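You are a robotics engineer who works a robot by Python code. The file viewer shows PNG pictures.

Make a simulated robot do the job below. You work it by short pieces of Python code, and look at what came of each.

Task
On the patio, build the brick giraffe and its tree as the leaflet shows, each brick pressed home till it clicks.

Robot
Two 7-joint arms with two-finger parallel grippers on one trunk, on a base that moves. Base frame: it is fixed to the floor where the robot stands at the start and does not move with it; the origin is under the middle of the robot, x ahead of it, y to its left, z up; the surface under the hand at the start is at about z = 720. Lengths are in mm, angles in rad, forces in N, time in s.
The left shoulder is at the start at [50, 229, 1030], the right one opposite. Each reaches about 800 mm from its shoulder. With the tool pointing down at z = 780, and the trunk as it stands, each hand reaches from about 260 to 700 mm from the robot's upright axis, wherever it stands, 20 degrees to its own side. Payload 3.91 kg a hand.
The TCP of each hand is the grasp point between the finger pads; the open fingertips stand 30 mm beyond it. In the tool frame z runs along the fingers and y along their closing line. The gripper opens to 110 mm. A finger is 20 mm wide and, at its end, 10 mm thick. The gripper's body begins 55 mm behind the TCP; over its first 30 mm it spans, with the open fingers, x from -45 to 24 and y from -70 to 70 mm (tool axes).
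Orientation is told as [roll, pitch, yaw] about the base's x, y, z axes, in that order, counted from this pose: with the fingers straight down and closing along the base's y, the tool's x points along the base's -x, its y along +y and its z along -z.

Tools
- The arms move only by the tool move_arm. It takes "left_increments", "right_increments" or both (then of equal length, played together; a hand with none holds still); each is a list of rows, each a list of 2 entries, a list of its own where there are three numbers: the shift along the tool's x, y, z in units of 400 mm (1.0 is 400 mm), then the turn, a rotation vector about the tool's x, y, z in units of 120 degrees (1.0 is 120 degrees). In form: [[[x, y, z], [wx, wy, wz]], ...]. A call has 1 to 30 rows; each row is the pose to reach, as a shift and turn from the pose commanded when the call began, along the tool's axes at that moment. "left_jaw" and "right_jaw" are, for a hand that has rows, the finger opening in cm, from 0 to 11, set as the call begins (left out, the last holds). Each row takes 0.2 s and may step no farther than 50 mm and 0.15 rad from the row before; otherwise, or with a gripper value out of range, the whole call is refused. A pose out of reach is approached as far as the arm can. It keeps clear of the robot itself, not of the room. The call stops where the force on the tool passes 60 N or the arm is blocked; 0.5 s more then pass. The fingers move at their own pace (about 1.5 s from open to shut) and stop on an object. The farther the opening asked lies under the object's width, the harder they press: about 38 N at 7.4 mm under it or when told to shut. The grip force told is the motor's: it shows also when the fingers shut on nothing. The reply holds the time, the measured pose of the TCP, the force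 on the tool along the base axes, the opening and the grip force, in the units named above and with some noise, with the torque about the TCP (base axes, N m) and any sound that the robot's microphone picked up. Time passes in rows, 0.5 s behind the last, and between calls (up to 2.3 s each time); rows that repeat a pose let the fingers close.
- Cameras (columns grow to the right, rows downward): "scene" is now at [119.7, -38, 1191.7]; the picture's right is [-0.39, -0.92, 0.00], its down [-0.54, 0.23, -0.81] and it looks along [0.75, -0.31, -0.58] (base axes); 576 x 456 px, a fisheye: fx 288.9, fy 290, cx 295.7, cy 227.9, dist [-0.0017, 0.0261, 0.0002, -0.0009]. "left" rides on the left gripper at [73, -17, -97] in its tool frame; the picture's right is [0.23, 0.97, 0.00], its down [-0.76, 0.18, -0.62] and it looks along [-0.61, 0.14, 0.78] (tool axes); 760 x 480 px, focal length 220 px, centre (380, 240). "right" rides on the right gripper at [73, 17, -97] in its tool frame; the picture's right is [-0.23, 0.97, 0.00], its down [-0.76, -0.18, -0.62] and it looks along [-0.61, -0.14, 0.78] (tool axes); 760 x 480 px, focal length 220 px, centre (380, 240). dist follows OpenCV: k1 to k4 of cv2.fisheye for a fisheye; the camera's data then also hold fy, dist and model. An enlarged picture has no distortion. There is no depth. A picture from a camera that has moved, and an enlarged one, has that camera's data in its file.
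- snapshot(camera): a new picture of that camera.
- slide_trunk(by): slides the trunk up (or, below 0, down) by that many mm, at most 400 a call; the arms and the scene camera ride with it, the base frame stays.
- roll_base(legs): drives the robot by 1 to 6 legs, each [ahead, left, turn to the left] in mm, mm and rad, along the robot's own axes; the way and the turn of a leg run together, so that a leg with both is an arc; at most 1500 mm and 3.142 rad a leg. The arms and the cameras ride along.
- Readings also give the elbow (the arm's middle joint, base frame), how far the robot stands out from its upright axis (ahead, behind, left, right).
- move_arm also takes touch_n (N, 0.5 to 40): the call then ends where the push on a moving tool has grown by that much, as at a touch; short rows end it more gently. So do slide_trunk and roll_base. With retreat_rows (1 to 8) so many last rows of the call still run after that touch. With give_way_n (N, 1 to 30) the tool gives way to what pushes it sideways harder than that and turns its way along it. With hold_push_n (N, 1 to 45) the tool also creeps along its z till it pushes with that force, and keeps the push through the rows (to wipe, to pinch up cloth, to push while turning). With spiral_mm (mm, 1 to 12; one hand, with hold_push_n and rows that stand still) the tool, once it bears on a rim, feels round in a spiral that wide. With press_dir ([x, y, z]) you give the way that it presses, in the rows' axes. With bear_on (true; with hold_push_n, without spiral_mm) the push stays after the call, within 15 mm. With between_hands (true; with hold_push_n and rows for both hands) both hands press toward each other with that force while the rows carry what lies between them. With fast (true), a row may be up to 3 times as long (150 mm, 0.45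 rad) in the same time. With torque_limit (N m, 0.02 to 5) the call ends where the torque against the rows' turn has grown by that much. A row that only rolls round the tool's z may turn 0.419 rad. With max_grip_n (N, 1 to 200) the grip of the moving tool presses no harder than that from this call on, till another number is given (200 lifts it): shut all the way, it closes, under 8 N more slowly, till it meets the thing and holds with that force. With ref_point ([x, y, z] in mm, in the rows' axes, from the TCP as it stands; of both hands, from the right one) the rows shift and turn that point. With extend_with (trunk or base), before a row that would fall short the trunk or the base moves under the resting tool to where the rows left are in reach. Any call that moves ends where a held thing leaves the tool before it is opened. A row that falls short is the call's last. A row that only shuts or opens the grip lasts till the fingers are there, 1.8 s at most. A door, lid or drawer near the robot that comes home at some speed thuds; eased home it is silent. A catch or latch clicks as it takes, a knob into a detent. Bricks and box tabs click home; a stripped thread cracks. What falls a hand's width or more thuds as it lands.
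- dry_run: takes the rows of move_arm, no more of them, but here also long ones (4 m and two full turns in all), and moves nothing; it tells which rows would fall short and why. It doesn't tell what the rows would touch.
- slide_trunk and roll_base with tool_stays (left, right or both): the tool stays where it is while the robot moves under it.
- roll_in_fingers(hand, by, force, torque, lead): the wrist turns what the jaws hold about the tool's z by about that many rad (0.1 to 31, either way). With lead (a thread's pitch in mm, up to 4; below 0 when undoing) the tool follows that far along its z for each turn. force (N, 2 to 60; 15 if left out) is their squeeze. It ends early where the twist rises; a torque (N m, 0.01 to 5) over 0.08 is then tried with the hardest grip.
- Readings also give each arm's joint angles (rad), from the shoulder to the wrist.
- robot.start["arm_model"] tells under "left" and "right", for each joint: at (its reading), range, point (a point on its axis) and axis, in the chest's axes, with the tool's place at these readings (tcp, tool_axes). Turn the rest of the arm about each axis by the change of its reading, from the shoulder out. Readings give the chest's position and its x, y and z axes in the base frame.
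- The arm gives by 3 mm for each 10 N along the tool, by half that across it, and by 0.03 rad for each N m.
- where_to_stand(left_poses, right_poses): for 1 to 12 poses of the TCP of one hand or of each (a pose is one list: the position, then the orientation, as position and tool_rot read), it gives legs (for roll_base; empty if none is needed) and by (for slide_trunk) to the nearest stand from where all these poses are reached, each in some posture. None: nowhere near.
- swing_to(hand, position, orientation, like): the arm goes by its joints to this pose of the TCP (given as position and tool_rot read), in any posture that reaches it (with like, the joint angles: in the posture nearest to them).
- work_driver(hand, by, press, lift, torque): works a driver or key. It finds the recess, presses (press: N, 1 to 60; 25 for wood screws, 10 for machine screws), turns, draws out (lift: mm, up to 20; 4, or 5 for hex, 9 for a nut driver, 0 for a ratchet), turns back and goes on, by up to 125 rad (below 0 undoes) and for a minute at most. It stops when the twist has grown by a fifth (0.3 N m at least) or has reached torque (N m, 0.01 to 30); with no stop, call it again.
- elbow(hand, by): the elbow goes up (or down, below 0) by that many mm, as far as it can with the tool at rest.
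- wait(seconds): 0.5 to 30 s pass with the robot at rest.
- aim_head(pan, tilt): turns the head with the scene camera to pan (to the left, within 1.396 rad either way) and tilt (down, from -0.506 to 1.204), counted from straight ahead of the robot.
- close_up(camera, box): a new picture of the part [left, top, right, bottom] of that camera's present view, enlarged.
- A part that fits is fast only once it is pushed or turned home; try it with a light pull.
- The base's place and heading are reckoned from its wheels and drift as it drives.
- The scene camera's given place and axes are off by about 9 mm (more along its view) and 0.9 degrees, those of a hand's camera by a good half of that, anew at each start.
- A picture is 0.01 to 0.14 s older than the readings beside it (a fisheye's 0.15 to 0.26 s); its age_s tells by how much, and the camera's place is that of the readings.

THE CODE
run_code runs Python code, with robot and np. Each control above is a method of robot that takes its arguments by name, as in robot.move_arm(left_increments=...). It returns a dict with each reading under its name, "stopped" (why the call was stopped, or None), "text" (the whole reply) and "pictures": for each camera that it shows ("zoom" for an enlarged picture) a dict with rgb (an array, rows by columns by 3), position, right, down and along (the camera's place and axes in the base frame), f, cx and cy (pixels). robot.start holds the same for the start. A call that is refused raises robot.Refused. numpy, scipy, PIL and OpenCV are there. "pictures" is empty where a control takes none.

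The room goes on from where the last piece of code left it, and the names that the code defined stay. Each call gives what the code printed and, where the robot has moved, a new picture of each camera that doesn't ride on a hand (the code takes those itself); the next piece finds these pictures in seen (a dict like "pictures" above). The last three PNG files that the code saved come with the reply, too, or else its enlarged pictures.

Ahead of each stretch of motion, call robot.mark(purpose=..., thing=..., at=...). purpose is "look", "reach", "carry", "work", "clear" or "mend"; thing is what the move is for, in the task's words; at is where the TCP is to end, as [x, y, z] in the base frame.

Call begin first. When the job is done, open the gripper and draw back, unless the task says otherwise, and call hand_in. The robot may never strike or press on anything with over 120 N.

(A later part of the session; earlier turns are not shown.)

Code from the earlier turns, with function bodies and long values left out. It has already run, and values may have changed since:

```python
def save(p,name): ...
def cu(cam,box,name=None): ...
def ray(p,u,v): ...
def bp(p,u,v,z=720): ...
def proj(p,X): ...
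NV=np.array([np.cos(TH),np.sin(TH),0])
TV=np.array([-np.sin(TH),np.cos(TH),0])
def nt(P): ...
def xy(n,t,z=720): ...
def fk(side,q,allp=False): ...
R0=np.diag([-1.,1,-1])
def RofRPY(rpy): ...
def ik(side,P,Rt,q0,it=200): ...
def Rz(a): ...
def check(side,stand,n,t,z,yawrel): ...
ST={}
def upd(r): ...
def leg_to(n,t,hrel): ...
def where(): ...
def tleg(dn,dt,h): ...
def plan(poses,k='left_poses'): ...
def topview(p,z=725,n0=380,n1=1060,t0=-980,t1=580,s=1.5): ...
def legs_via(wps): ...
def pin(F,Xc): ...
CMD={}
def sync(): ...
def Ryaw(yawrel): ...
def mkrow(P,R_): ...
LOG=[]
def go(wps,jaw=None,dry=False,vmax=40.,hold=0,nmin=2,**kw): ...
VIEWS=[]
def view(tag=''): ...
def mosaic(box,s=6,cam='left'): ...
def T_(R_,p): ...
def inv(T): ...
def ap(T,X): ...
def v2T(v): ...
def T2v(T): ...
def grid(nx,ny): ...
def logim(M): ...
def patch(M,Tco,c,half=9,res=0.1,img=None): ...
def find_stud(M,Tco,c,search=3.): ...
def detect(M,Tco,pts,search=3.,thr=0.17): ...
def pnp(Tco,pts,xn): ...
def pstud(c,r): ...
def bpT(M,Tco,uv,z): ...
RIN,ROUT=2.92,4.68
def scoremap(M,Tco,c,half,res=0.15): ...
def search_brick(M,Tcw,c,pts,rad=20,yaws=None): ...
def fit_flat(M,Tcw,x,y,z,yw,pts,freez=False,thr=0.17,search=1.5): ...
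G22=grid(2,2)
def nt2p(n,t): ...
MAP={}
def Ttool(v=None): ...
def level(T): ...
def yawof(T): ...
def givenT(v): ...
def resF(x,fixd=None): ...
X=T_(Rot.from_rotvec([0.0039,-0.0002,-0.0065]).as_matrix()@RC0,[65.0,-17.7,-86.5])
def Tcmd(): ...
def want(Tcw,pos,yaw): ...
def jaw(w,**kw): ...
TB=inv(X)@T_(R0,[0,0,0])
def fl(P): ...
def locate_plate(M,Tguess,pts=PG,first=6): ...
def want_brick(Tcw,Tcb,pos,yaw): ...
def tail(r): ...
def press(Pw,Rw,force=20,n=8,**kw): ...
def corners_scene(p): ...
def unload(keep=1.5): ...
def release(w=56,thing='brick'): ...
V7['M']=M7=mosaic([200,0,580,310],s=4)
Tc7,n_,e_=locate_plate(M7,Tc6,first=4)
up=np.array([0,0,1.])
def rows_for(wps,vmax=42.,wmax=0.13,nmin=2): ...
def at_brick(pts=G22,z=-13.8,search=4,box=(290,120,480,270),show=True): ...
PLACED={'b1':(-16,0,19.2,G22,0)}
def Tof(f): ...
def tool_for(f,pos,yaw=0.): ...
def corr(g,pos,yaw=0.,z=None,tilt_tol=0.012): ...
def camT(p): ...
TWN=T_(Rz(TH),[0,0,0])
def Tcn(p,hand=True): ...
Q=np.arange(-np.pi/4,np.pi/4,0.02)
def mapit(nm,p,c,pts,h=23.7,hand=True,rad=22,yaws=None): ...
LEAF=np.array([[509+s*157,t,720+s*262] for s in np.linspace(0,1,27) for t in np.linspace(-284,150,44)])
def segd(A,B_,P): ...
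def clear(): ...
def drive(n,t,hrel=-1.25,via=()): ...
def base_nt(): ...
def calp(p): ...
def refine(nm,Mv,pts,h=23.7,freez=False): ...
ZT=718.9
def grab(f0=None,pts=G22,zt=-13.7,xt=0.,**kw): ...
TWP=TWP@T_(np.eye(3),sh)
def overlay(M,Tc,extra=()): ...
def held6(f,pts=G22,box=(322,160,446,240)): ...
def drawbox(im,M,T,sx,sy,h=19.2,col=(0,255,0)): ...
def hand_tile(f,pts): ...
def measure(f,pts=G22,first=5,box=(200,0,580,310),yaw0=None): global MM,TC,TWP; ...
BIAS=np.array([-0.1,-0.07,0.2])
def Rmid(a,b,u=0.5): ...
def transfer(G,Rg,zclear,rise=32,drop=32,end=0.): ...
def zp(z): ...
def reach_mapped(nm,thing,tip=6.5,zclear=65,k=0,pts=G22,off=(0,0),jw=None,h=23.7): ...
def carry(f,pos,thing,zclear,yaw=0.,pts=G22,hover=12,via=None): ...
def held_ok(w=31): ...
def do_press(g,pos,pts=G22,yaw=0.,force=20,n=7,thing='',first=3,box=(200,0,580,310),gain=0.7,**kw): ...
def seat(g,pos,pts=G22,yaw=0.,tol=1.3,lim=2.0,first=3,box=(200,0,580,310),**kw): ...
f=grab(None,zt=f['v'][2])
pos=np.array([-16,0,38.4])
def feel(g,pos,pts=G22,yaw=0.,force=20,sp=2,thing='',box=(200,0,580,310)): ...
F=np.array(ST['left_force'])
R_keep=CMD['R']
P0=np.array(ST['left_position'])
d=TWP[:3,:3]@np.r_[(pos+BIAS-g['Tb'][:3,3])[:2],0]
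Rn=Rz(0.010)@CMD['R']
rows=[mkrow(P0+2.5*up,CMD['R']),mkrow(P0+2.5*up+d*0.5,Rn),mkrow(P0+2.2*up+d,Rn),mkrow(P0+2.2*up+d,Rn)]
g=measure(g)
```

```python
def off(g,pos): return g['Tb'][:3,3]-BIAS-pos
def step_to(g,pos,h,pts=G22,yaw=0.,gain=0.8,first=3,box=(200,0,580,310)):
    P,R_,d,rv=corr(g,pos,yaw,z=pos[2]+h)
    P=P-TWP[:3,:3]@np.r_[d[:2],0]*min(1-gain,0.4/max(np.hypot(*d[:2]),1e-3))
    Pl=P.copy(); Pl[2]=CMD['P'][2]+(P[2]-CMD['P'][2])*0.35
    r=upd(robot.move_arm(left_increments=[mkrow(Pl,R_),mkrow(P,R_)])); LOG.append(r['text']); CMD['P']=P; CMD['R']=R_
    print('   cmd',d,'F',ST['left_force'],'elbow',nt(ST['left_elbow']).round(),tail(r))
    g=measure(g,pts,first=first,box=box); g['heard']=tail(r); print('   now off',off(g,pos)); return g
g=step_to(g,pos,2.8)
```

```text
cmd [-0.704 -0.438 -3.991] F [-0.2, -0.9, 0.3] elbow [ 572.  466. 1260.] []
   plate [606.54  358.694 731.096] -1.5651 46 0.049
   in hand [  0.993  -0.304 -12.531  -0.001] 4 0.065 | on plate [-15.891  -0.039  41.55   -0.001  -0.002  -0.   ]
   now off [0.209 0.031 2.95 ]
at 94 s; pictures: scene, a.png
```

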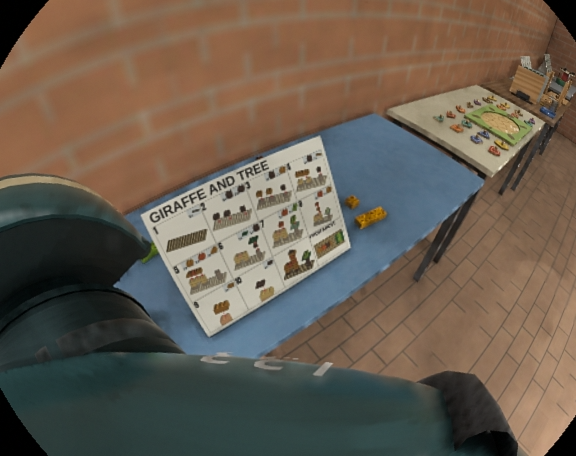

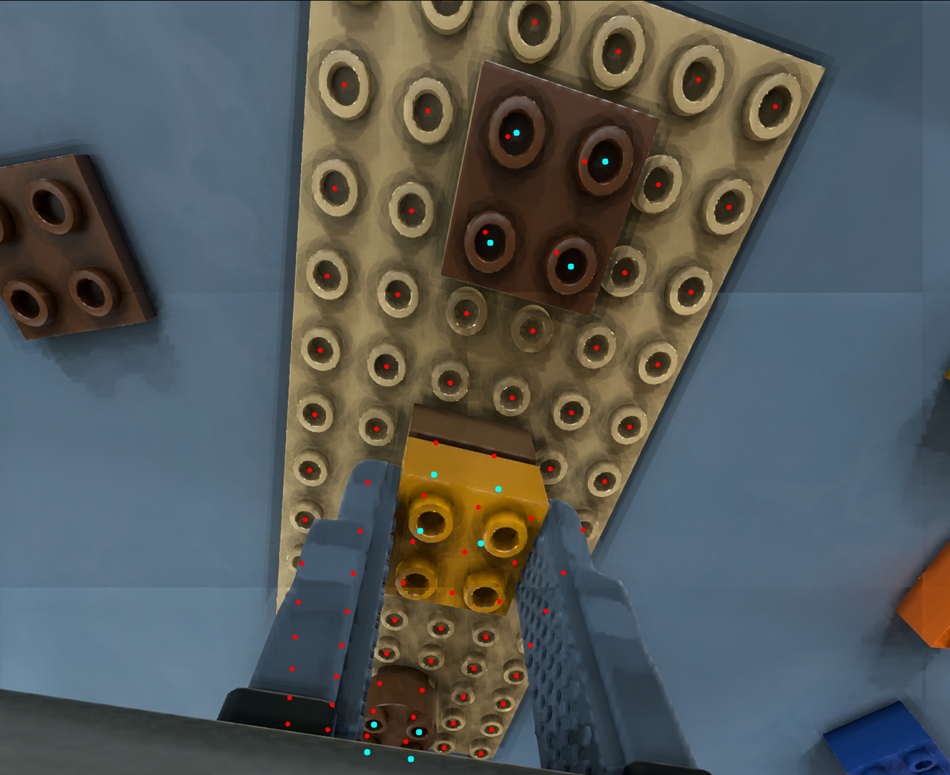

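```python
def home(g,pos,pts=G22,force=20,n=6,thing='',first=3,box=(200,0,580,310),**kw):
    robot.mark(purpose='work',thing=thing,at=fl(CMD['P']-off(g,pos)[2]*up))
    r=press(CMD['P'],CMD['R'],force,n,**kw); heard=' '.join(g.get('heard',[])+tail(r))
    g=measure(g,pts,first=first,box=box)
    ok=('click' in heard) and abs(off(g,pos)[2])<0.8
    print('   SEATED' if ok else '   NOT SEATED',off(g,pos)); return g,ok
g,ok=home(g,pos,thing='yellow 2x2 brick (front leg)')
```

```text
base [158.42  200.563] -1.247 chest z 1180.6 | tcp [605.555 376.773 781.   ] rot [0.003, -0.003, -2.123] yawrel -1.566 elbow [ 570.826  467.533 1255.6  ] q [1.07, 2.253, -2.443, 2.108, 0.937, -0.351, -0.178] w 30.1 F [1.8, 0.5, 20.0] grip 37.7 stopped None
    1.3 s ['heard: click'] torque [-0.01, 0.02, 0.03]
   plate [604.796 358.955 729.5  ] -1.5652 45 0.051
   in hand [  1.018  -0.29  -12.57   -0.   ] 4 0.057 | on plate [-15.836  -0.043  38.285  -0.     -0.001   0.001]
   SEATED [ 0.264  0.027 -0.315]
at 96 s; pictures: scene, a.png
```

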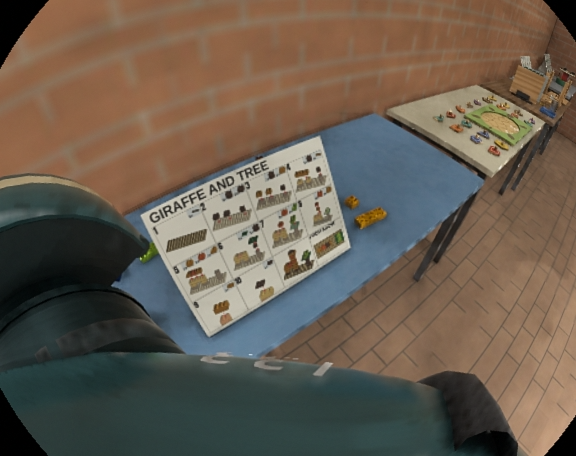

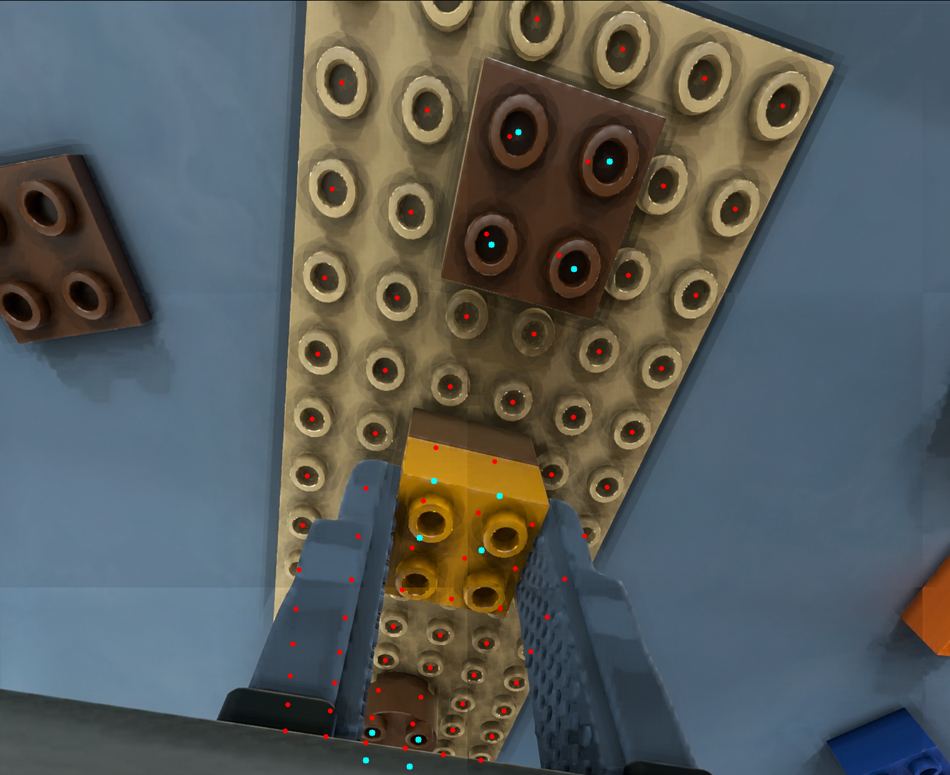

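```python
PLACED['y1']=(-16,0,38.4,G22,0); BIAS=np.array([0,-0.05,0.])
def at_brick(pts=G22,z=-13.8,search=5,box=(290,120,480,270),show=True,yaw0=0.):
    Mh=mosaic(box,s=4 if box[2]-box[0]>130 else 6)
    x,y,yw,sc=search_brick(Mh,TB,[0,0,z],pts,search,yaw0+np.arange(-0.2,0.2,0.02))
    f=fit_flat(Mh,TB,x,y,z,yw,pts,True,search=2.5)
    np.set_printoptions(precision=3,suppress=True); print('   in hand',f['v'],f['n'],round(f['err'],3),round(f['sc'],2))
    if show: save(Mh,'a.png')
    return f
def seat(g,pos,pts=G22,yaw=0.,thing='',force=20,n=6,box=(200,0,580,310)):
    ext=np.linalg.norm(pts,axis=1).max()
    def err(g): return np.hypot(*off(g,pos)[:2])+abs(corr(g,pos,yaw)[3][2])*ext*0.5
    if err(g)>0.7 or off(g,pos)[2]>9: g=step_to(g,pos,6.0,pts,yaw,box=box)
    if err(g)>1.5: g=step_to(g,pos,5.3,pts,yaw,box=box)
    g=step_to(g,pos,2.6,pts,yaw,box=box)
    if off(g,pos)[2]>3.5 and err(g)>0.55: print('NOT ENTERED'); return g,False
    return home(g,pos,pts,force,n,thing,box=box)
def trunk(by):
    r=upd(robot.slide_trunk(by=by)); LOG.append(r['text']); R_=CMD['R']; sync(); np.set_printoptions(precision=1,suppress=True); where(); print('  ',tail(r)); return r
def sight(pts,c,h=23.7,yaw=None,rad=15,box=(260,60,520,270)):
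    """find a brick lying on the table near c=(n,t); returns n,t,z,yaw in the table frame by this picture's camera pose"""
    global TCN,MS
    Vv=view('s'); MS=mosaic(box,s=4); TCN=Tcn(MS)
    sq=np.ptp(pts[:,0])==np.ptp(pts[:,1])
    x,y,yw,sc=search_brick(MS,TCN,[c[0],c[1],ZT+h],pts,rad,(Q if sq else None) if yaw is None else yaw+np.arange(-0.2,0.2,0.02))
    f=fit_flat(MS,TCN,x,y,ZT+h,yw,pts,True,search=2.5)
    np.set_printoptions(precision=3,suppress=True); print('   seen',f['v'],f['n'],round(f['err'],3),round(f['sc'],2),'table',round(f['v'][2]-h,1)); save(Vv['full'],'L.png')
    return f['v']
def down_to(v,yawrel,tip=6.5,h=23.7,offs=(0,0),jw=None,above=28):
    """relative move from the sighting"""
    T=Tcmd()@X@TCN@T_(Rz(yawrel)@R0,np.r_[v[:2]+(Rz(yawrel)@np.r_[offs,0])[:2],v[2]-h+tip+30])
    G=T[:3,3]; Rg=RofRPY([0,0,yawof(T@T_(R0,[0,0,0]))])
    # shift computed with the level attitude of the base frame
    G=CMD['P']+(TWN[:3,:3]@(np.r_[v[:2]+(Rz(yawrel)@np.r_[offs,0])[:2],v[2]-h+tip+30]-inv(X@TCN)[:3,3]))*0.5+(np.array(ST['left_position'])*0+xy(*np.r_[v[:2]+(Rz(yawrel)@np.r_[offs,0])[:2],v[2]-h+tip+30])-CMD['P'])*0.5
    Rg=Ryaw(yawrel)
    W=([(G+above*up,Rg)] if CMD['P'][2]-G[2]>above+12 else [])+[(G,Rg,20)]
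    t=robot.dry_run(left_increments=rows_for(W)[0])['text']
    if t!='every row is in reach': print(t); return None
    r=go(W,jaw=jw); clear(); return r
release(54,'yellow 2x2 brick (front leg)')
c=nt(ap(TWP,MAP['r2'][:3])[0])+[1,3,0]; print(c)
robot.mark(purpose='reach',thing='round brown brick',at=fl(xy(c[0],c[1],755.5)))
H_=xy(c[0]-4,c[1],755.5+100); Rg=Ryaw(-0.2)
W=[(CMD['P']+32*up,CMD['R'],26),(xy(790,335,850),Rmid(CMD['R'],Rg,0.55)),(H_,Rg)]
go(W,dry=True)
```

```text
unloaded F [0.1, 0.8, -0.4] []
base [158.42  200.563] -1.247 chest z 1179.9 | tcp [605.704 377.101 781.2  ] rot [0.001, -0.003, -2.123] yawrel -1.566 elbow [ 572.405  467.456 1257.3  ] q [1.065, 2.253, -2.436, 2.11, 0.939, -0.351, -0.176] w 54.1 F [-0.4, 0.4, 0.1] grip 0.1 stopped None
    []
[961.507 293.955 742.3  ]
13 rows: every row is in reach
at 97 s; pictures: scene
```

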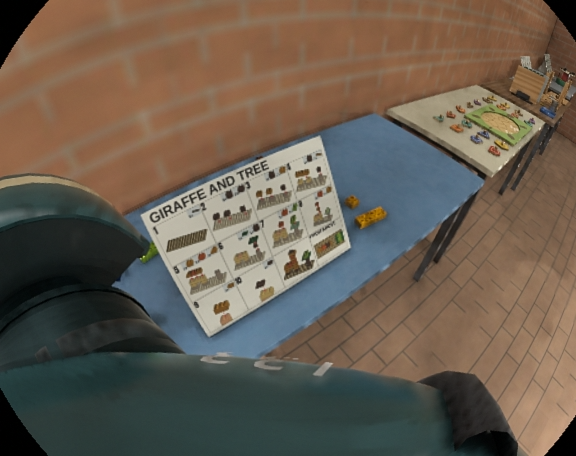

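```python
r=go(W); clear()
r=trunk(-72); clear()
v=sight(G22,c[:2])
print('edge',nt(bp(calp(VIEWS[-1]['full']),380,240,ZT)))
```

```text
base [158.4 200.6] -1.247 chest z 1180.9 | tcp [957.5 289.8 854.5] rot [-0.003, 0.009, -0.752] yawrel -0.195 elbow [ 691.1  316.  1169.5] q [0.895, 1.597, -1.74, 0.689, 2.299, -1.098, -0.044] w 54.1 F [0.3, 0.6, -0.4] grip 0.0 stopped None
   err [-2.2 -3.5 -1. ] []
   axis to leaflet: upper 246 fore 243 hand 325 body 298 cam 252 shoulder [ 391.  227. 1181.]
base [158.4 200.6] -1.247 chest z 1110.6 | tcp [958.2 290.  782.1] rot [-0.001, 0.005, -0.756] yawrel -0.199 elbow [ 686.6  318.  1097.4] q [0.887, 1.593, -1.738, 0.682, 2.306, -1.094, -0.047] w 54.1 F [-0.6, 0.1, 0.3] grip 0.1 stopped None
   []
   axis to leaflet: upper 194 fore 201 hand 326 body 320 cam 270 shoulder [ 392.  226. 1111.]
   seen [960.583 289.773 742.746  -0.698] 4 0.027 0.41 table 719.0
edge [1009.809  289.132  718.9  ]
at 102 s; pictures: scene, L.png
```

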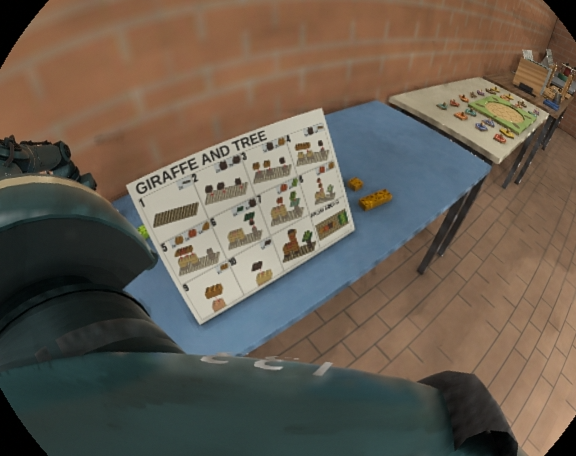

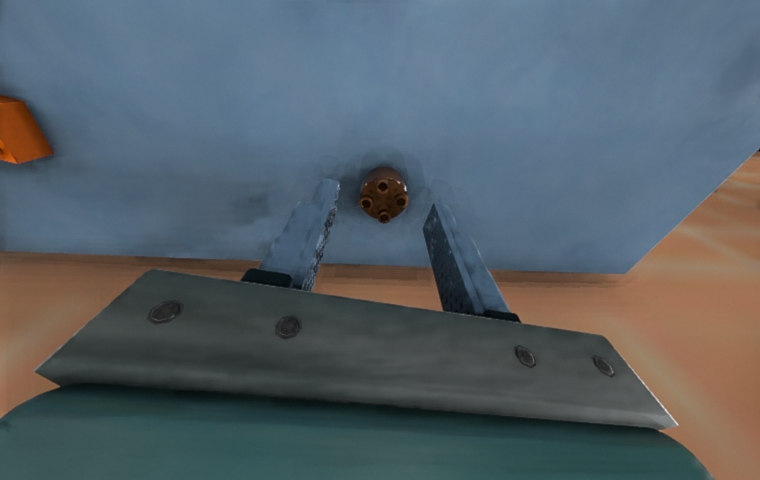

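```python
r=down_to(v,-0.2); assert r is not None
f=at_brick(yaw0=v[3]+0.2,z=-12.8)
assert np.abs(f['v'][:2]).max()<4
f=grab(None,zt=f['v'][2],yaw0=f['v'][3]); held_ok()
pos=np.array([80,0,38.4]); Pf,Rf=tool_for(f,pos)
robot.mark(purpose='carry',thing='round brown brick (trunk, second)',at=fl(Pf))
r=trunk(85)
g=carry(f,pos,'round brown brick (trunk, second)',zclear=90,via=[(xy(760,292,845),Rmid(CMD['R'],Rf,0.6))])
```

```text
base [158.4 200.6] -1.247 chest z 1110.6 | tcp [961.  291.  755.9] rot [0.002, -0.005, -0.754] yawrel -0.197 elbow [ 690.2  304.5 1082.2] q [0.806, 1.515, -1.791, 0.599, 2.447, -1.042, -0.108] w 54.1 F [-0.5, 0.2, 0.7] grip 0.0 stopped None
   err [1.  0.8 0.5] []
   axis to leaflet: upper 176 fore 181 hand 327 body 333 cam 283 shoulder [ 392.  226. 1111.]
   in hand [  0.937  -0.588 -12.57   -0.5  ] 4 0.055 0.42
base [158.42  200.563] -1.247 chest z 1110.6 | tcp [959.488 290.071 755.9  ] rot [0.002, -0.005, -0.754] yawrel -0.197 elbow [ 690.165  304.473 1082.2  ] q [0.806, 1.515, -1.789, 0.597, 2.443, -1.042, -0.106] w 30.2 F [-0.2, 0.1, -0.4] grip 38.6 stopped None
    []
   in hand [  0.988  -0.056 -12.944  -0.498] 4 0.097 0.42
base [158.4 200.6] -1.247 chest z 1191.9 | tcp [960.1 288.8 839.9] rot [0.002, -0.005, -0.754] yawrel -0.197 elbow [ 690.8  302.9 1165. ] q [0.819, 1.518, -1.791, 0.604, 2.431, -1.045, -0.101] w 30.2 F [0.0, 0.0, -0.1] grip 38.4 stopped None
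   []
base [158.4 200.6] -1.247 chest z 1192.7 | tcp [607.5 283.  792.5] rot [-0.002, -0.002, -1.63] yawrel -1.073 elbow [ 638.4  398.  1261.5] q [0.81, 1.981, -2.122, 2.227, 0.696, -0.459, 0.887] w 30.2 F [0.5, 0.2, 0.5] grip 37.5 stopped None
   err [ 4.   1.3 -0.3] []
   axis to leaflet: upper 330 fore 144 hand 134 body 110 cam 201 shoulder [ 390.  227. 1193.]
   plate [606.277 358.116 729.888] -1.5645 34 0.054
   in hand [  0.988  -0.073 -13.172  -0.499] 4 0.111 | on plate [77.423  0.996 50.159 -0.003 -0.002 -0.005]
at 108 s; pictures: scene, a.png
```

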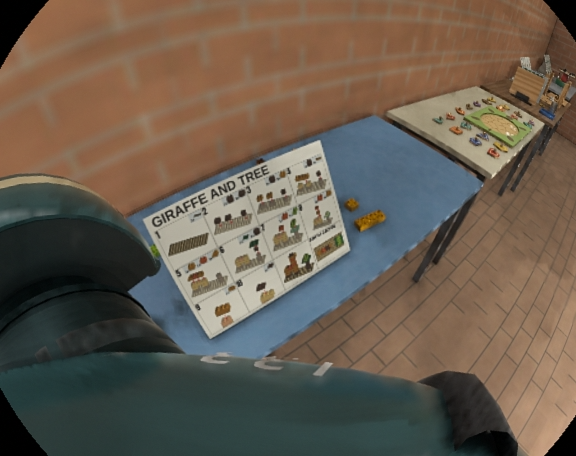

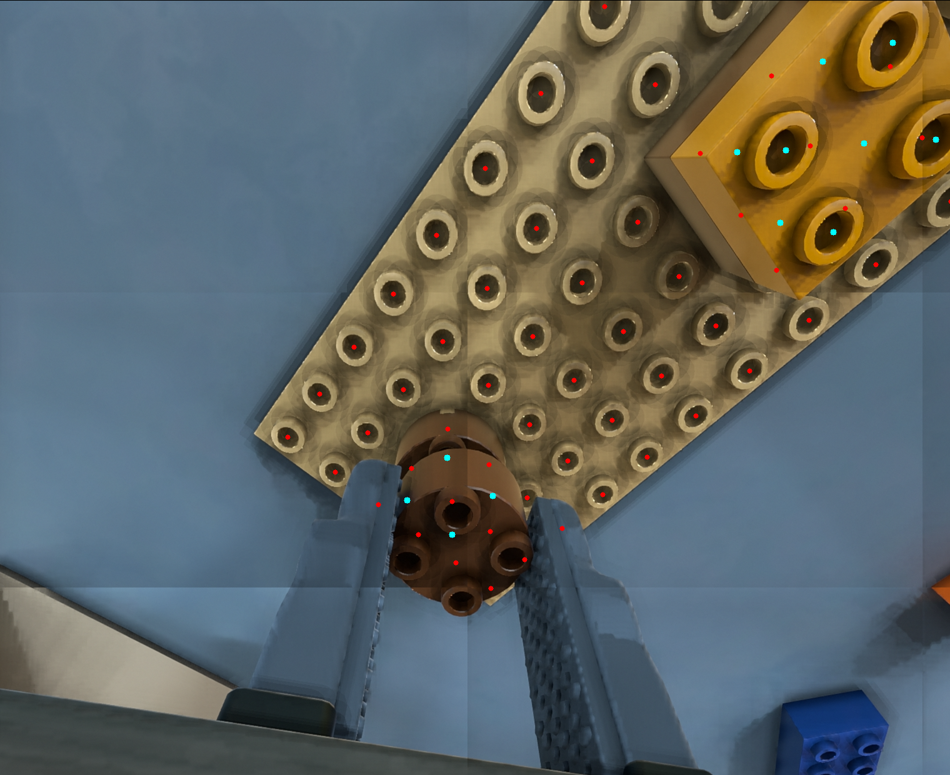

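```python
T6,Mh=held6(g,box=(322,165,446,243))
if np.hypot(*T2v(inv(TB)@T6)[3:5])<0.03:
    g,ok=seat(g,pos,thing='round brown brick (trunk, second)')
```

```text
6dof [  0.8363  -0.1868 -13.3153  -0.0481   0.0692  -0.5119] 4 0.343
at 108 s; pictures: 648_zoom.png
```

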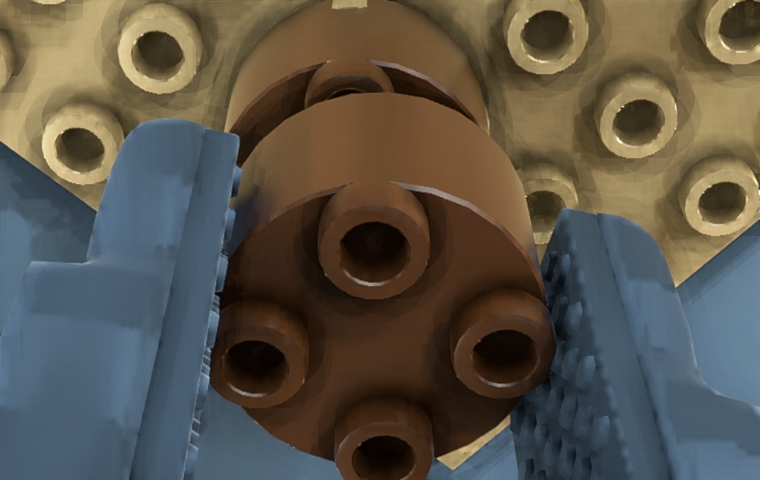

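```python
def held6(f,pts=G22):
    Mh=hand_tile(f,pts); T=Tof(f)
    for it in range(2):
        idx,xn,scs=detect(Mh,T,pts,1.5,0.2); T,e=pnp(T,pts[idx],xn)
    np.set_printoptions(precision=4,suppress=True); print('   6dof',T2v(inv(TB)@T),len(idx),np.abs(e).max().round(3)); return T,Mh
T6,Mh=held6(g)
if np.hypot(*T2v(inv(TB)@T6)[3:5])<0.03:
    g,ok=seat(g,pos,thing='round brown brick (trunk, second)')
```

```text
6dof [  1.3332   0.0379 -13.7361   0.0023  -0.0229  -0.5016] 4 0.047
   cmd [ 2.5772 -1.0461 -5.759 ] F [0.5, 0.9, 0.5] elbow [ 646.  397. 1250.] []
   plate [606.577 359.252 729.533] -1.5649 33 0.045
   in hand [  1.022  -0.067 -13.226  -0.499] 4 0.115 | on plate [80.018 -0.71  44.039 -0.003 -0.002  0.003]
   now off [ 0.018 -0.66   5.639]
   cmd [-0.018  0.66  -3.039] F [0.2, -0.3, 0.1] elbow [ 645.  399. 1252.] []
   plate [605.484 359.26  730.241] -1.5658 35 0.04
   in hand [  1.001  -0.073 -13.186  -0.499] 4 0.108 | on plate [79.569 -0.229 41.55  -0.004 -0.001 -0.005]
   now off [-0.431 -0.179  3.15 ]
base [158.42  200.563] -1.247 chest z 1192.2 | tcp [605.042 281.501 780.8  ] rot [0.002, -0.002, -1.629] yawrel -1.072 elbow [ 647.549  395.033 1246.2  ] q [0.853, 1.934, -2.178, 2.197, 0.639, -0.463, 0.951] w 30.2 F [4.1, 0.4, 19.8] grip 37.3 stopped None
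    1.4 s ['heard: click'] torque [0.05, 0.02, 0.02]
   plate [605.707 359.577 730.045] -1.5683 34 0.046
   in hand [  0.959  -0.074 -13.136  -0.498] 4 0.103 | on plate [80.49   0.544 37.583 -0.001 -0.001 -0.   ]
   NOT SEATED [ 0.49   0.594 -0.817]
at 111 s; pictures: scene, a.png
```

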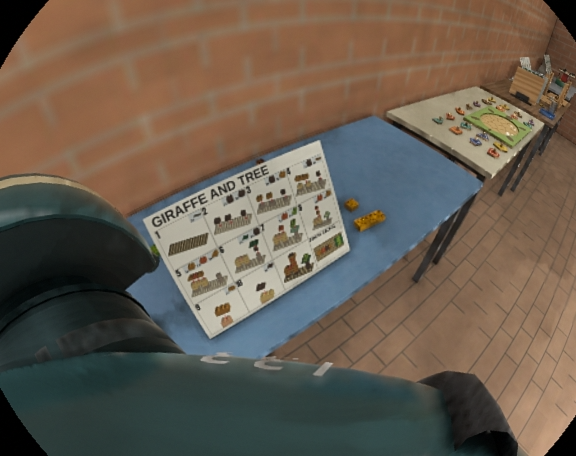

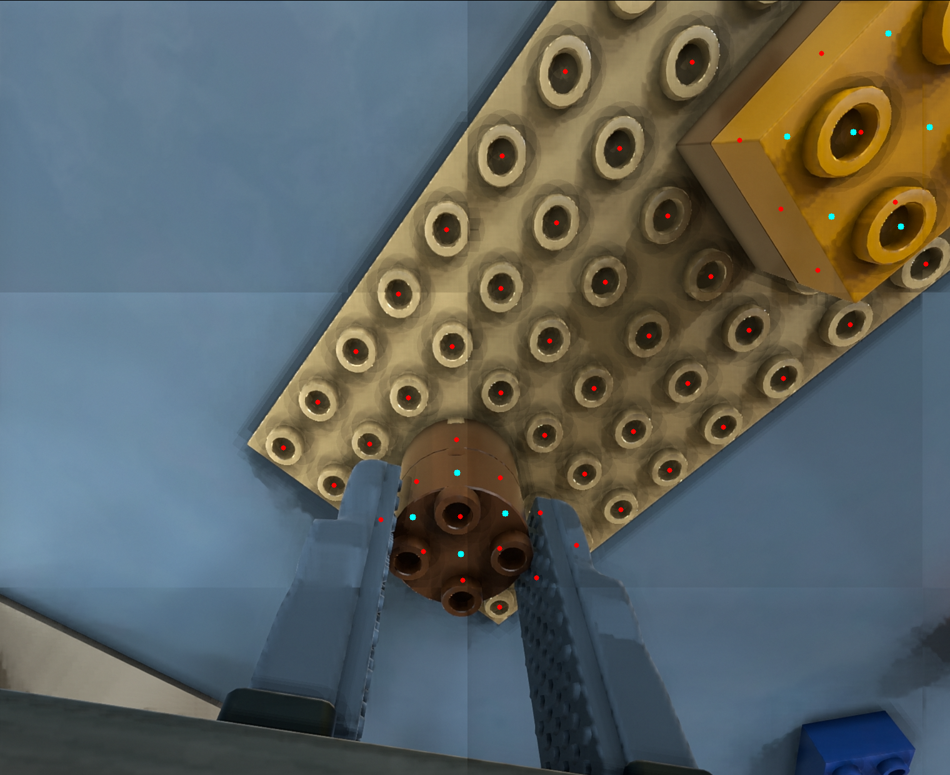

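```python
from scipy.ndimage import map_coordinates, gaussian_filter1d
ANG2=np.linspace(0,2*np.pi,90,endpoint=False)
def refine_stud(M,Tco,c,use_out=True):
    c=np.array(c,float); im=logim(M)
    for it in range(2):
        rs=np.arange(2.0,5.6,0.04)
        Xs=c+np.stack([np.outer(np.cos(ANG2),rs),np.outer(np.sin(ANG2),rs),np.zeros((len(ANG2),len(rs)))],-1)
        uv=pin(M,ap(Tco,Xs.reshape(-1,3)))-0.5
        p=map_coordinates(im,[uv[:,1],uv[:,0]],order=1,mode='nearest').reshape(len(ANG2),len(rs))
        p=np.exp(p)
        gr=gaussian_filter1d(gaussian_filter1d(p,2.0,axis=1,order=1),1.0,axis=0,mode='wrap')/np.median(p[:,(rs>3.3)&(rs<4.3)])
        A=[];b=[];w=[]
        for kind,r0,gg in ((0,RIN,gr),(1,ROUT,np.abs(gr))):
            if kind==1 and not use_out: continue
            m=np.abs(rs-r0)<0.45; sub=gg[:,m]; j=sub.argmax(1); val=sub.max(1); okj=(j>0)&(j<m.sum()-1)
            for a,jj,vv,o in zip(ANG2,j,val,okj):
                if o and vv>0.004:
                    A.append([np.cos(a),np.sin(a),kind==0,kind==1]); b.append(rs[m][jj]-r0); w.append(min(vv/0.03,1))
        if len(b)<20: return c
        A=np.array(A,float);b=np.array(b);w=np.array(w); x=np.zeros(4)
        for k in range(8):
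            e=b-A@x; ww=w/(1+(e/0.08)**2) if k else w
            x=np.linalg.solve(A.T@(A*ww[:,None])+np.diag([1e-6,1e-6,.5,.5]),A.T@(b*ww))
        c[:2]+=x[:2]
    return c
REF=[0]
def detect(M,Tco,pts,search=3.,thr=0.17):
    idx=[];xn=[];scs=[]
    for k,c in enumerate(pts):
        Xc=ap(Tco,c)
        if Xc[0,2]<20: continue
        uv=pin(M,Xc)[0]
        if not(0<uv[0]<M['rgb'].shape[1] and 0<uv[1]<M['rgb'].shape[0]): continue
        q,sc=find_stud(M,Tco,c,search)
        if sc>thr:
            if REF[0] and search<=2.5: q=refine_stud(M,Tco,q,REF[0]==2)
            Xc=ap(Tco,q)[0]; idx.append(k); xn.append(Xc[:2]/Xc[2]); scs.append(sc)
    return np.array(idx,int),np.array(xn).reshape(-1,2),np.array(scs)
Mh=hand_tile(g,G22)
np.set_printoptions(precision=3,suppress=True)
for mode in (0,1,2):
    REF[0]=mode
    Tc_,n_,e_=locate_plate(MM,TC,first=2); h=fit_flat(Mh,TB,*g['v'],G22,True,search=2.5)
    print(mode,round(e_,3),h['v'],round(h['err'],3),T2v(inv(Tc_)@Tof(h))[:3]-pos)
    Tc_,n_,e_=locate_plate(M7,Tc7,first=2); h=fit_flat(M7,Tc_,-16,0,19.2,0,G22,True,search=2); print('     first brick',h['v']-[-16,0,19.2,0],round(h['err'],3))
```

```text
0 0.039 [  0.97   -0.069 -13.154  -0.498] 0.103 [ 0.523  0.609 -0.833]
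     first brick [-0.188 -0.084  0.308 -0.002] 0.048
1 0.041 [  0.629  -0.173 -12.505  -0.497] 0.019 [ 0.236  0.223 -0.278]
     first brick [-0.175 -0.048  0.18  -0.001] 0.025
2 0.035 [  0.732  -0.148 -12.649  -0.497] 0.022 [ 0.335  0.263 -0.412]
     first brick [-0.153 -0.027  0.188 -0.001] 0.023
at 111 s; pictures: 687_zoom.png
```

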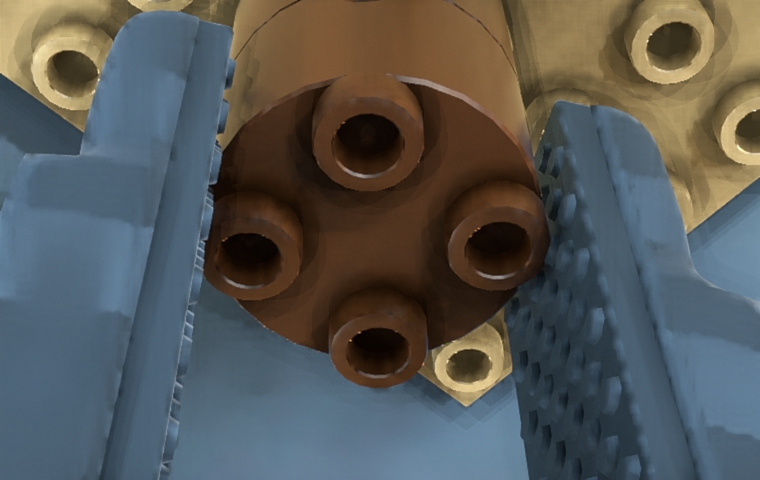

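```python
REF[0]=1; BIAS=np.array([0,0,0.])
PLACED['r2']=(80,0,38.4,G22,0)
HANDPTS=np.array([[x,y,z] for x in(-45,24) for y in(-70,0,70) for z in(-55,-85,-120)]+[[100,-23,-100],[90,-45,-100],[90,5,-100],[95,-20,-130]]+[[40*np.cos(a),40*np.sin(a),z] for a in np.arange(0,6.28,0.8) for z in(-150,-190,-225)])
def hand_clear(W):
    rows,P,R_=rows_for(W); m=[]
    for p,r_ in zip(P,R_):
        Xh=(HANDPTS@r_.T+p); Xh=np.c_[Xh@NV,Xh@TV,Xh[:,2]]
        m.append((np.linalg.norm(Xh[:,None]-LEAF[None],axis=2).min(),1043-Xh[:,0].max()))
    m=np.array(m); print('   hand to leaflet %.0f, to wall %.0f'%tuple(m.min(0)),len(rows),'rows:',robot.dry_run(left_increments=rows)['text'])
release(54,'round brown brick (trunk, second)')
c=np.array([768,-72.]); yg=0.09-np.pi
robot.mark(purpose='reach',thing='yellow 2x2 brick',at=fl(xy(c[0],c[1],755.5)))
W=[(CMD['P']+32*up,CMD['R'],26),(xy(760,270,860),Ryaw(-1.55)),(xy(815,130,880),Ryaw(-2.3)),(xy(c[0]+12,c[1]+10,850),Ryaw(yg+0.1)),(xy(c[0],c[1],815),Ryaw(yg))]
hand_clear(W)
```

```text
unloaded F [1.9, 0.2, 3.1] []
base [158.42  200.563] -1.247 chest z 1192.5 | tcp [604.339 279.414 781.1  ] rot [0.0, -0.004, -1.63] yawrel -1.073 elbow [ 647.549  395.033 1246.2  ] q [0.855, 1.936, -2.18, 2.204, 0.63, -0.469, 0.958] w 54.5 F [0.0, 0.1, 0.6] grip 0.1 stopped None
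    []
   hand to leaflet 58, to wall 150 21 rows: every row is in reach
at 113 s; pictures: scene
```

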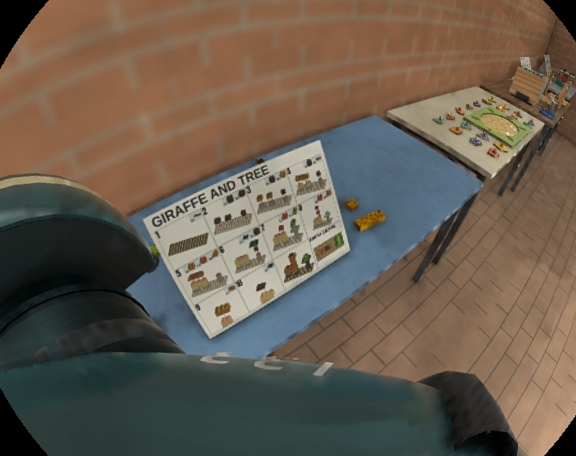

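```python
r=go(W); clear()
v=sight(G22,c,rad=20)
```

```text
base [158.4 200.6] -1.247 chest z 1192.8 | tcp [770.8 -72.1 810.2] rot [-0.003, 0.0, 2.675] yawrel 3.232 elbow [ 682.5  200.2 1088.1] q [0.771, 1.105, -1.026, 1.243, 1.312, -1.29, -1.724] w 54.5 F [0.2, -0.3, -0.1] grip 0.0 stopped None
   err [ 2.3 -1.6 -4.8] []
   axis to leaflet: upper 120 fore 87 hand 104 body 138 cam 196 shoulder [ 391.  226. 1193.]
   seen [762.032 -69.795 743.073   0.064] 4 0.031 0.41 table 719.4
at 117 s; pictures: scene, L.png
```

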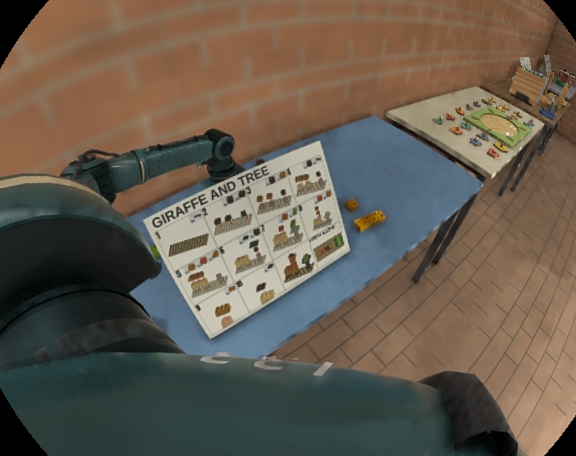

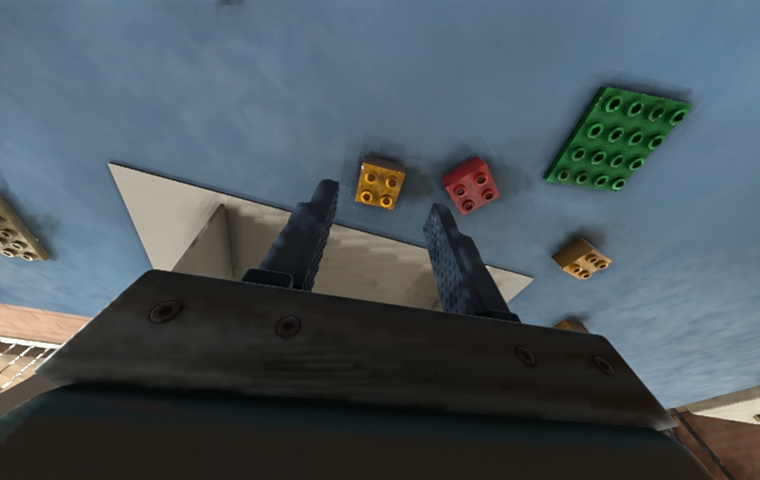

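```python
Mx=mosaic([530,70,700,290],s=4)
x,y,yw,sc=mapit('green',Mx,(846,-222),grid(4,4),10.9); print(refine('green',Mx,grid(4,4),10.9))
mapit('y_c',Mx,(756,-293),G22)
r=upd(robot.elbow(hand='left',by=95)); where(); print(tail(r)); clear()
v=sight(G22,v[:2],rad=8)
zz=cu('scene',[60,100,260,230],'a.png')
```

```text
green 842.7 -224.8 yaw 0.17 score 0.41
   green [ 842.649 -224.026  730.67     0.172] 16 0.097 table z 719.8
[ 842.718 -224.917  729.8      0.172]
y_c 749.4 -294.0 yaw -0.21 score 0.4
base [158.42  200.563] -1.247 chest z 1191.4 | tcp [770.061 -71.054 811.2  ] rot [-0.001, 0.0, 2.675] yawrel 3.232 elbow [ 689.251  150.637 1187.8  ] q [1.641, 1.051, -2.386, 1.251, 1.899, -0.88, -1.735] w 54.5 F [0.0, 0.7, -0.5] grip 0.0 stopped None
[]
   axis to leaflet: upper 207 fore 103 hand 103 body 136 cam 195 shoulder [ 390.  226. 1191.]
   seen [763.151 -70.245 742.769   0.068] 4 0.043 0.42 table 719.1
at 120 s; pictures: scene, L.png, a.png
```

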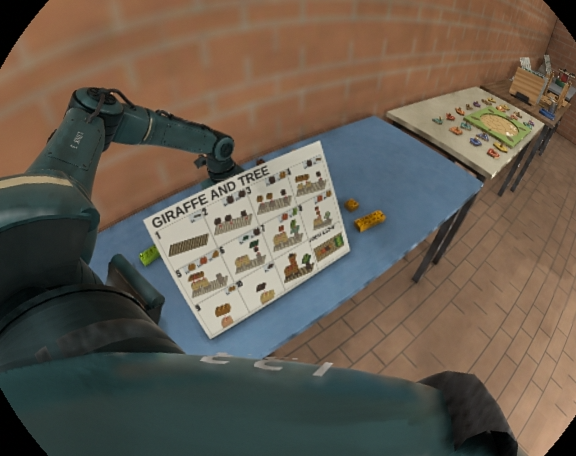

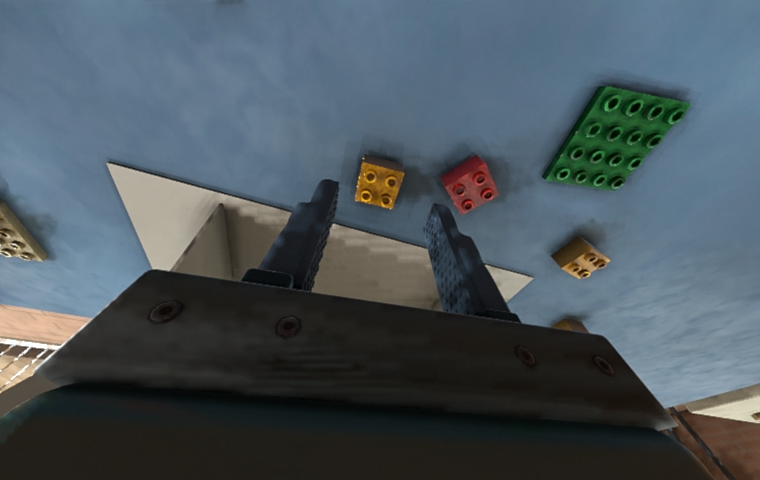

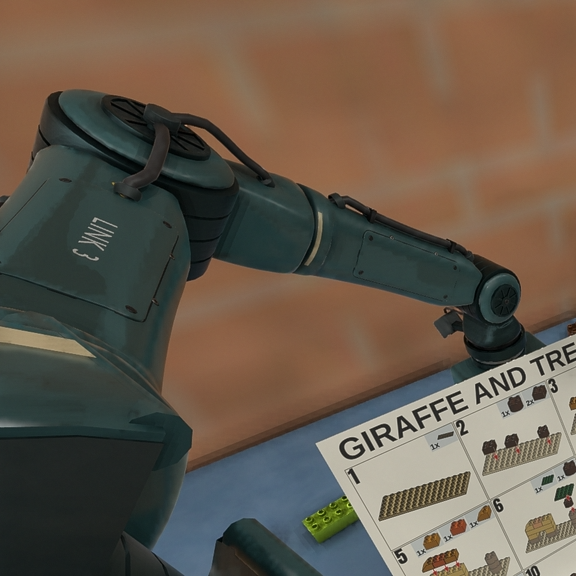

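```python
r=down_to(v,v[3]-np.pi,jw=49); assert r is not None and not r['stopped']
f=at_brick(z=-12.8)
```

```text
base [158.4 200.6] -1.247 chest z 1192.2 | tcp [764.3 -71.  756.2] rot [-0.002, -0.001, 2.659] yawrel 3.216 elbow [ 685.5  142.3 1145.3] q [1.361, 1.011, -2.161, 1.133, 1.834, -0.836, -1.763] w 49.4 F [0.7, 0.3, -0.2] grip 0.1 stopped None
   err [ 1.9 -1.9 -1.3] []
   axis to leaflet: upper 163 fore 78 hand 104 body 161 cam 216 shoulder [ 391.  227. 1192.]
   in hand [  2.38    0.078 -13.016  -0.008] 4 0.077 0.37
at 121 s; pictures: scene, a.png
```

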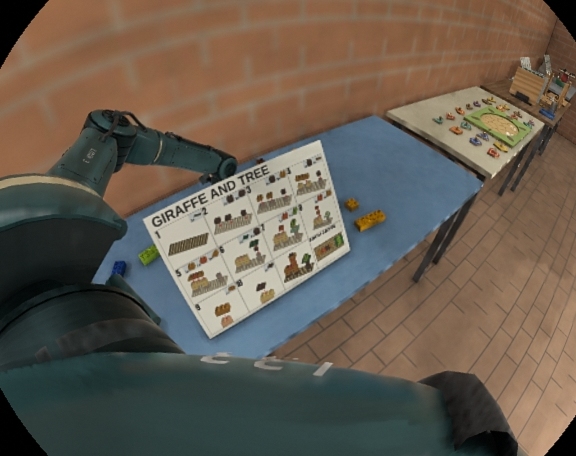

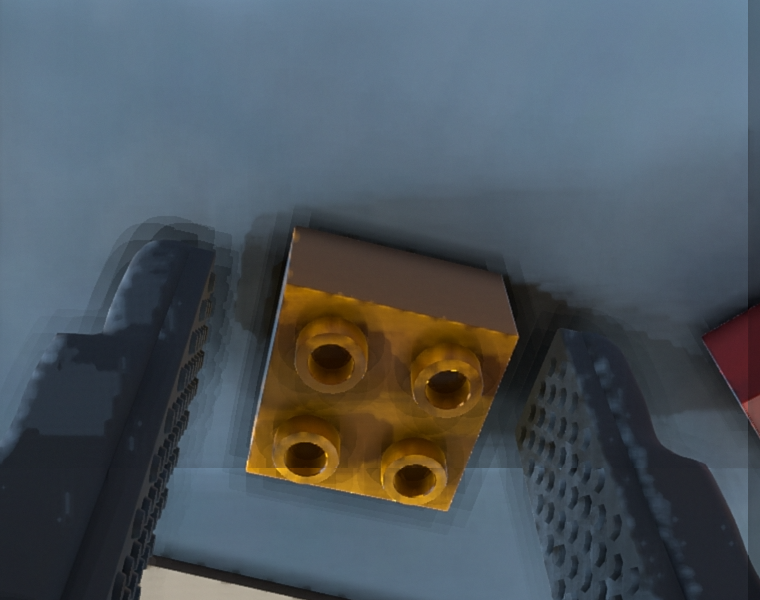

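```python
f=grab(None,zt=f['v'][2]); held_ok()
pos=np.array([-80,0,38.4]); Pf,Rf=tool_for(f,pos)
via=[(CMD['P']+xy(4,0,45),CMD['R'],26),(xy(795,-35,865),Ryaw(-2.85)),(xy(815,130,885),Ryaw(-2.3)),(xy(745,335,860),Ryaw(-1.7))]
hand_clear(via+[(Pf+42*up,Rf),(Pf+12*up,Rf,22)])
g=carry(f,pos,'yellow 2x2 brick (rear leg)',90,via=via)
```

```text
base [158.42  200.563] -1.247 chest z 1192.2 | tcp [763.99  -69.062 756.9  ] rot [-0.002, 0.001, 2.659] yawrel 3.216 elbow [ 685.496  142.29  1145.3  ] q [1.363, 1.012, -2.162, 1.136, 1.831, -0.834, -1.759] w 30.1 F [0.2, 0.2, 1.1] grip 37.9 stopped None
    []
   in hand [  3.035  -0.161 -13.705   0.003] 4 0.08 0.31
   hand to leaflet 58, to wall 148 22 rows: every row is in reach
base [158.4 200.6] -1.247 chest z 1193.1 | tcp [604.  440.  795.2] rot [-0.005, 0.009, -2.128] yawrel -1.571 elbow [ 535.5  490.9 1270.5] q [1.126, 2.389, -2.52, 1.983, 1.312, -0.307, -0.721] w 30.1 F [0.0, -0.9, 0.3] grip 37.7 stopped None
   err [-2.8 -1.3  1.1] []
   axis to leaflet: upper 354 fore 293 hand 289 body 289 cam 370 shoulder [ 392.  226. 1193.]
   plate [604.487 359.481 729.926] -1.5712 20 0.042
   in hand [  2.311  -0.325 -12.887   0.003] 4 0.092 | on plate [-78.66   -0.052  51.182  -0.004   0.008   0.004]
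at 126 s; pictures: scene, a.png
```

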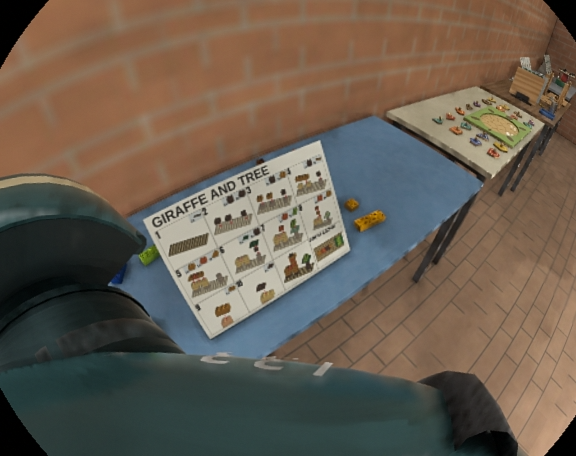

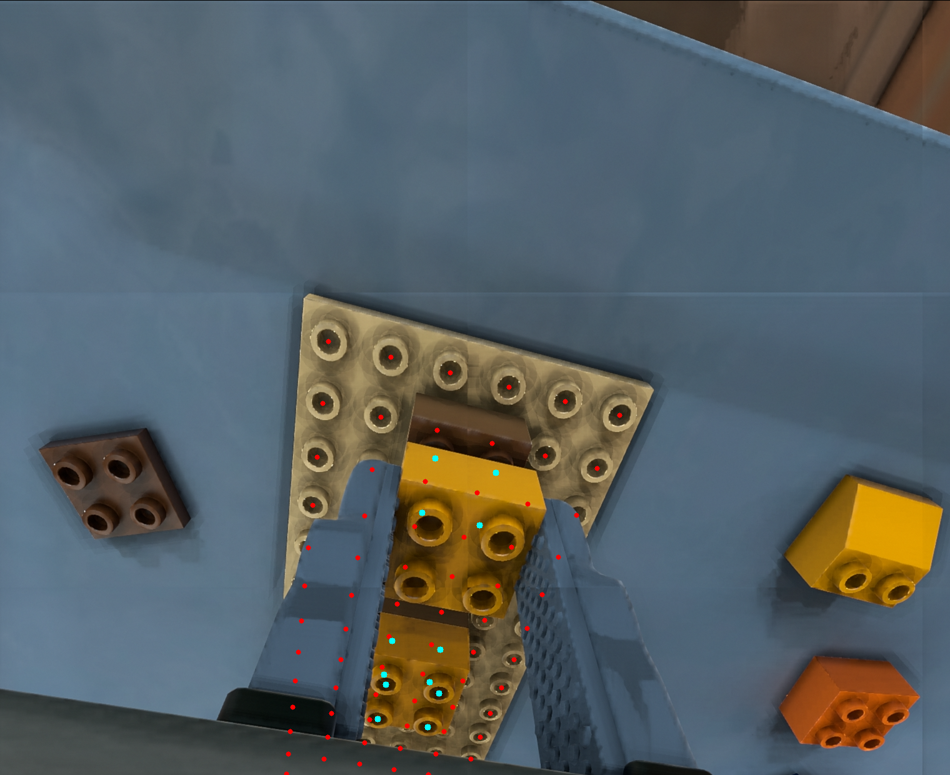

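```python
g,ok=seat(g,pos,thing='yellow 2x2 brick (rear leg)')
```

```text
cmd [-1.34   0.052 -6.782] F [0.7, -0.5, 0.0] elbow [ 540.  490. 1268.] []
   plate [605.349 360.795 730.701] -1.5703 19 0.044
   in hand [  2.335  -0.313 -12.921   0.003] 4 0.099 | on plate [-81.524   0.661  44.488  -0.004   0.008   0.003]
   now off [-1.524  0.661  6.088]
   cmd [ 1.524 -0.661 -0.788] F [0.1, -0.4, -0.5] elbow [ 537.  488. 1265.] []
   plate [604.644 360.588 730.665] -1.5693 19 0.035
   in hand [  2.336  -0.316 -12.921   0.002] 4 0.096 | on plate [-80.581   0.012  43.03   -0.004   0.008   0.003]
   now off [-0.581  0.012  4.63 ]
   cmd [ 0.581 -0.012 -2.03 ] F [0.4, 0.0, 2.8] elbow [ 539.  490. 1265.] []
   plate [604.583 359.808 729.751] -1.5723 18 0.046
   in hand [  2.306  -0.321 -12.88    0.003] 4 0.091 | on plate [-79.969   0.026  42.05   -0.004   0.008  -0.005]
   now off [0.031 0.026 3.65 ]
base [158.505 200.616] -1.247 chest z 1194.6 | tcp [605.255 441.38  782.5  ] rot [0.0, 0.005, -2.134] yawrel -1.577 elbow [ 530.166  494.988 1256.8  ] q [1.206, 2.403, -2.562, 1.944, 1.292, -0.333, -0.742] w 30.1 F [3.6, 0.0, 20.8] grip 37.7 stopped None
    1.7 s ['heard: click'] torque [-0.12, 0.07, 0.03]
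   plate [604.564 360.667 730.552] -1.5717 17 0.038
   in hand [  2.328  -0.315 -12.915   0.002] 4 0.094 | on plate [-79.98   -0.061  38.519  -0.001   0.006  -0.004]
   SEATED [ 0.02  -0.061  0.119]
at 130 s; pictures: scene, a.png
```

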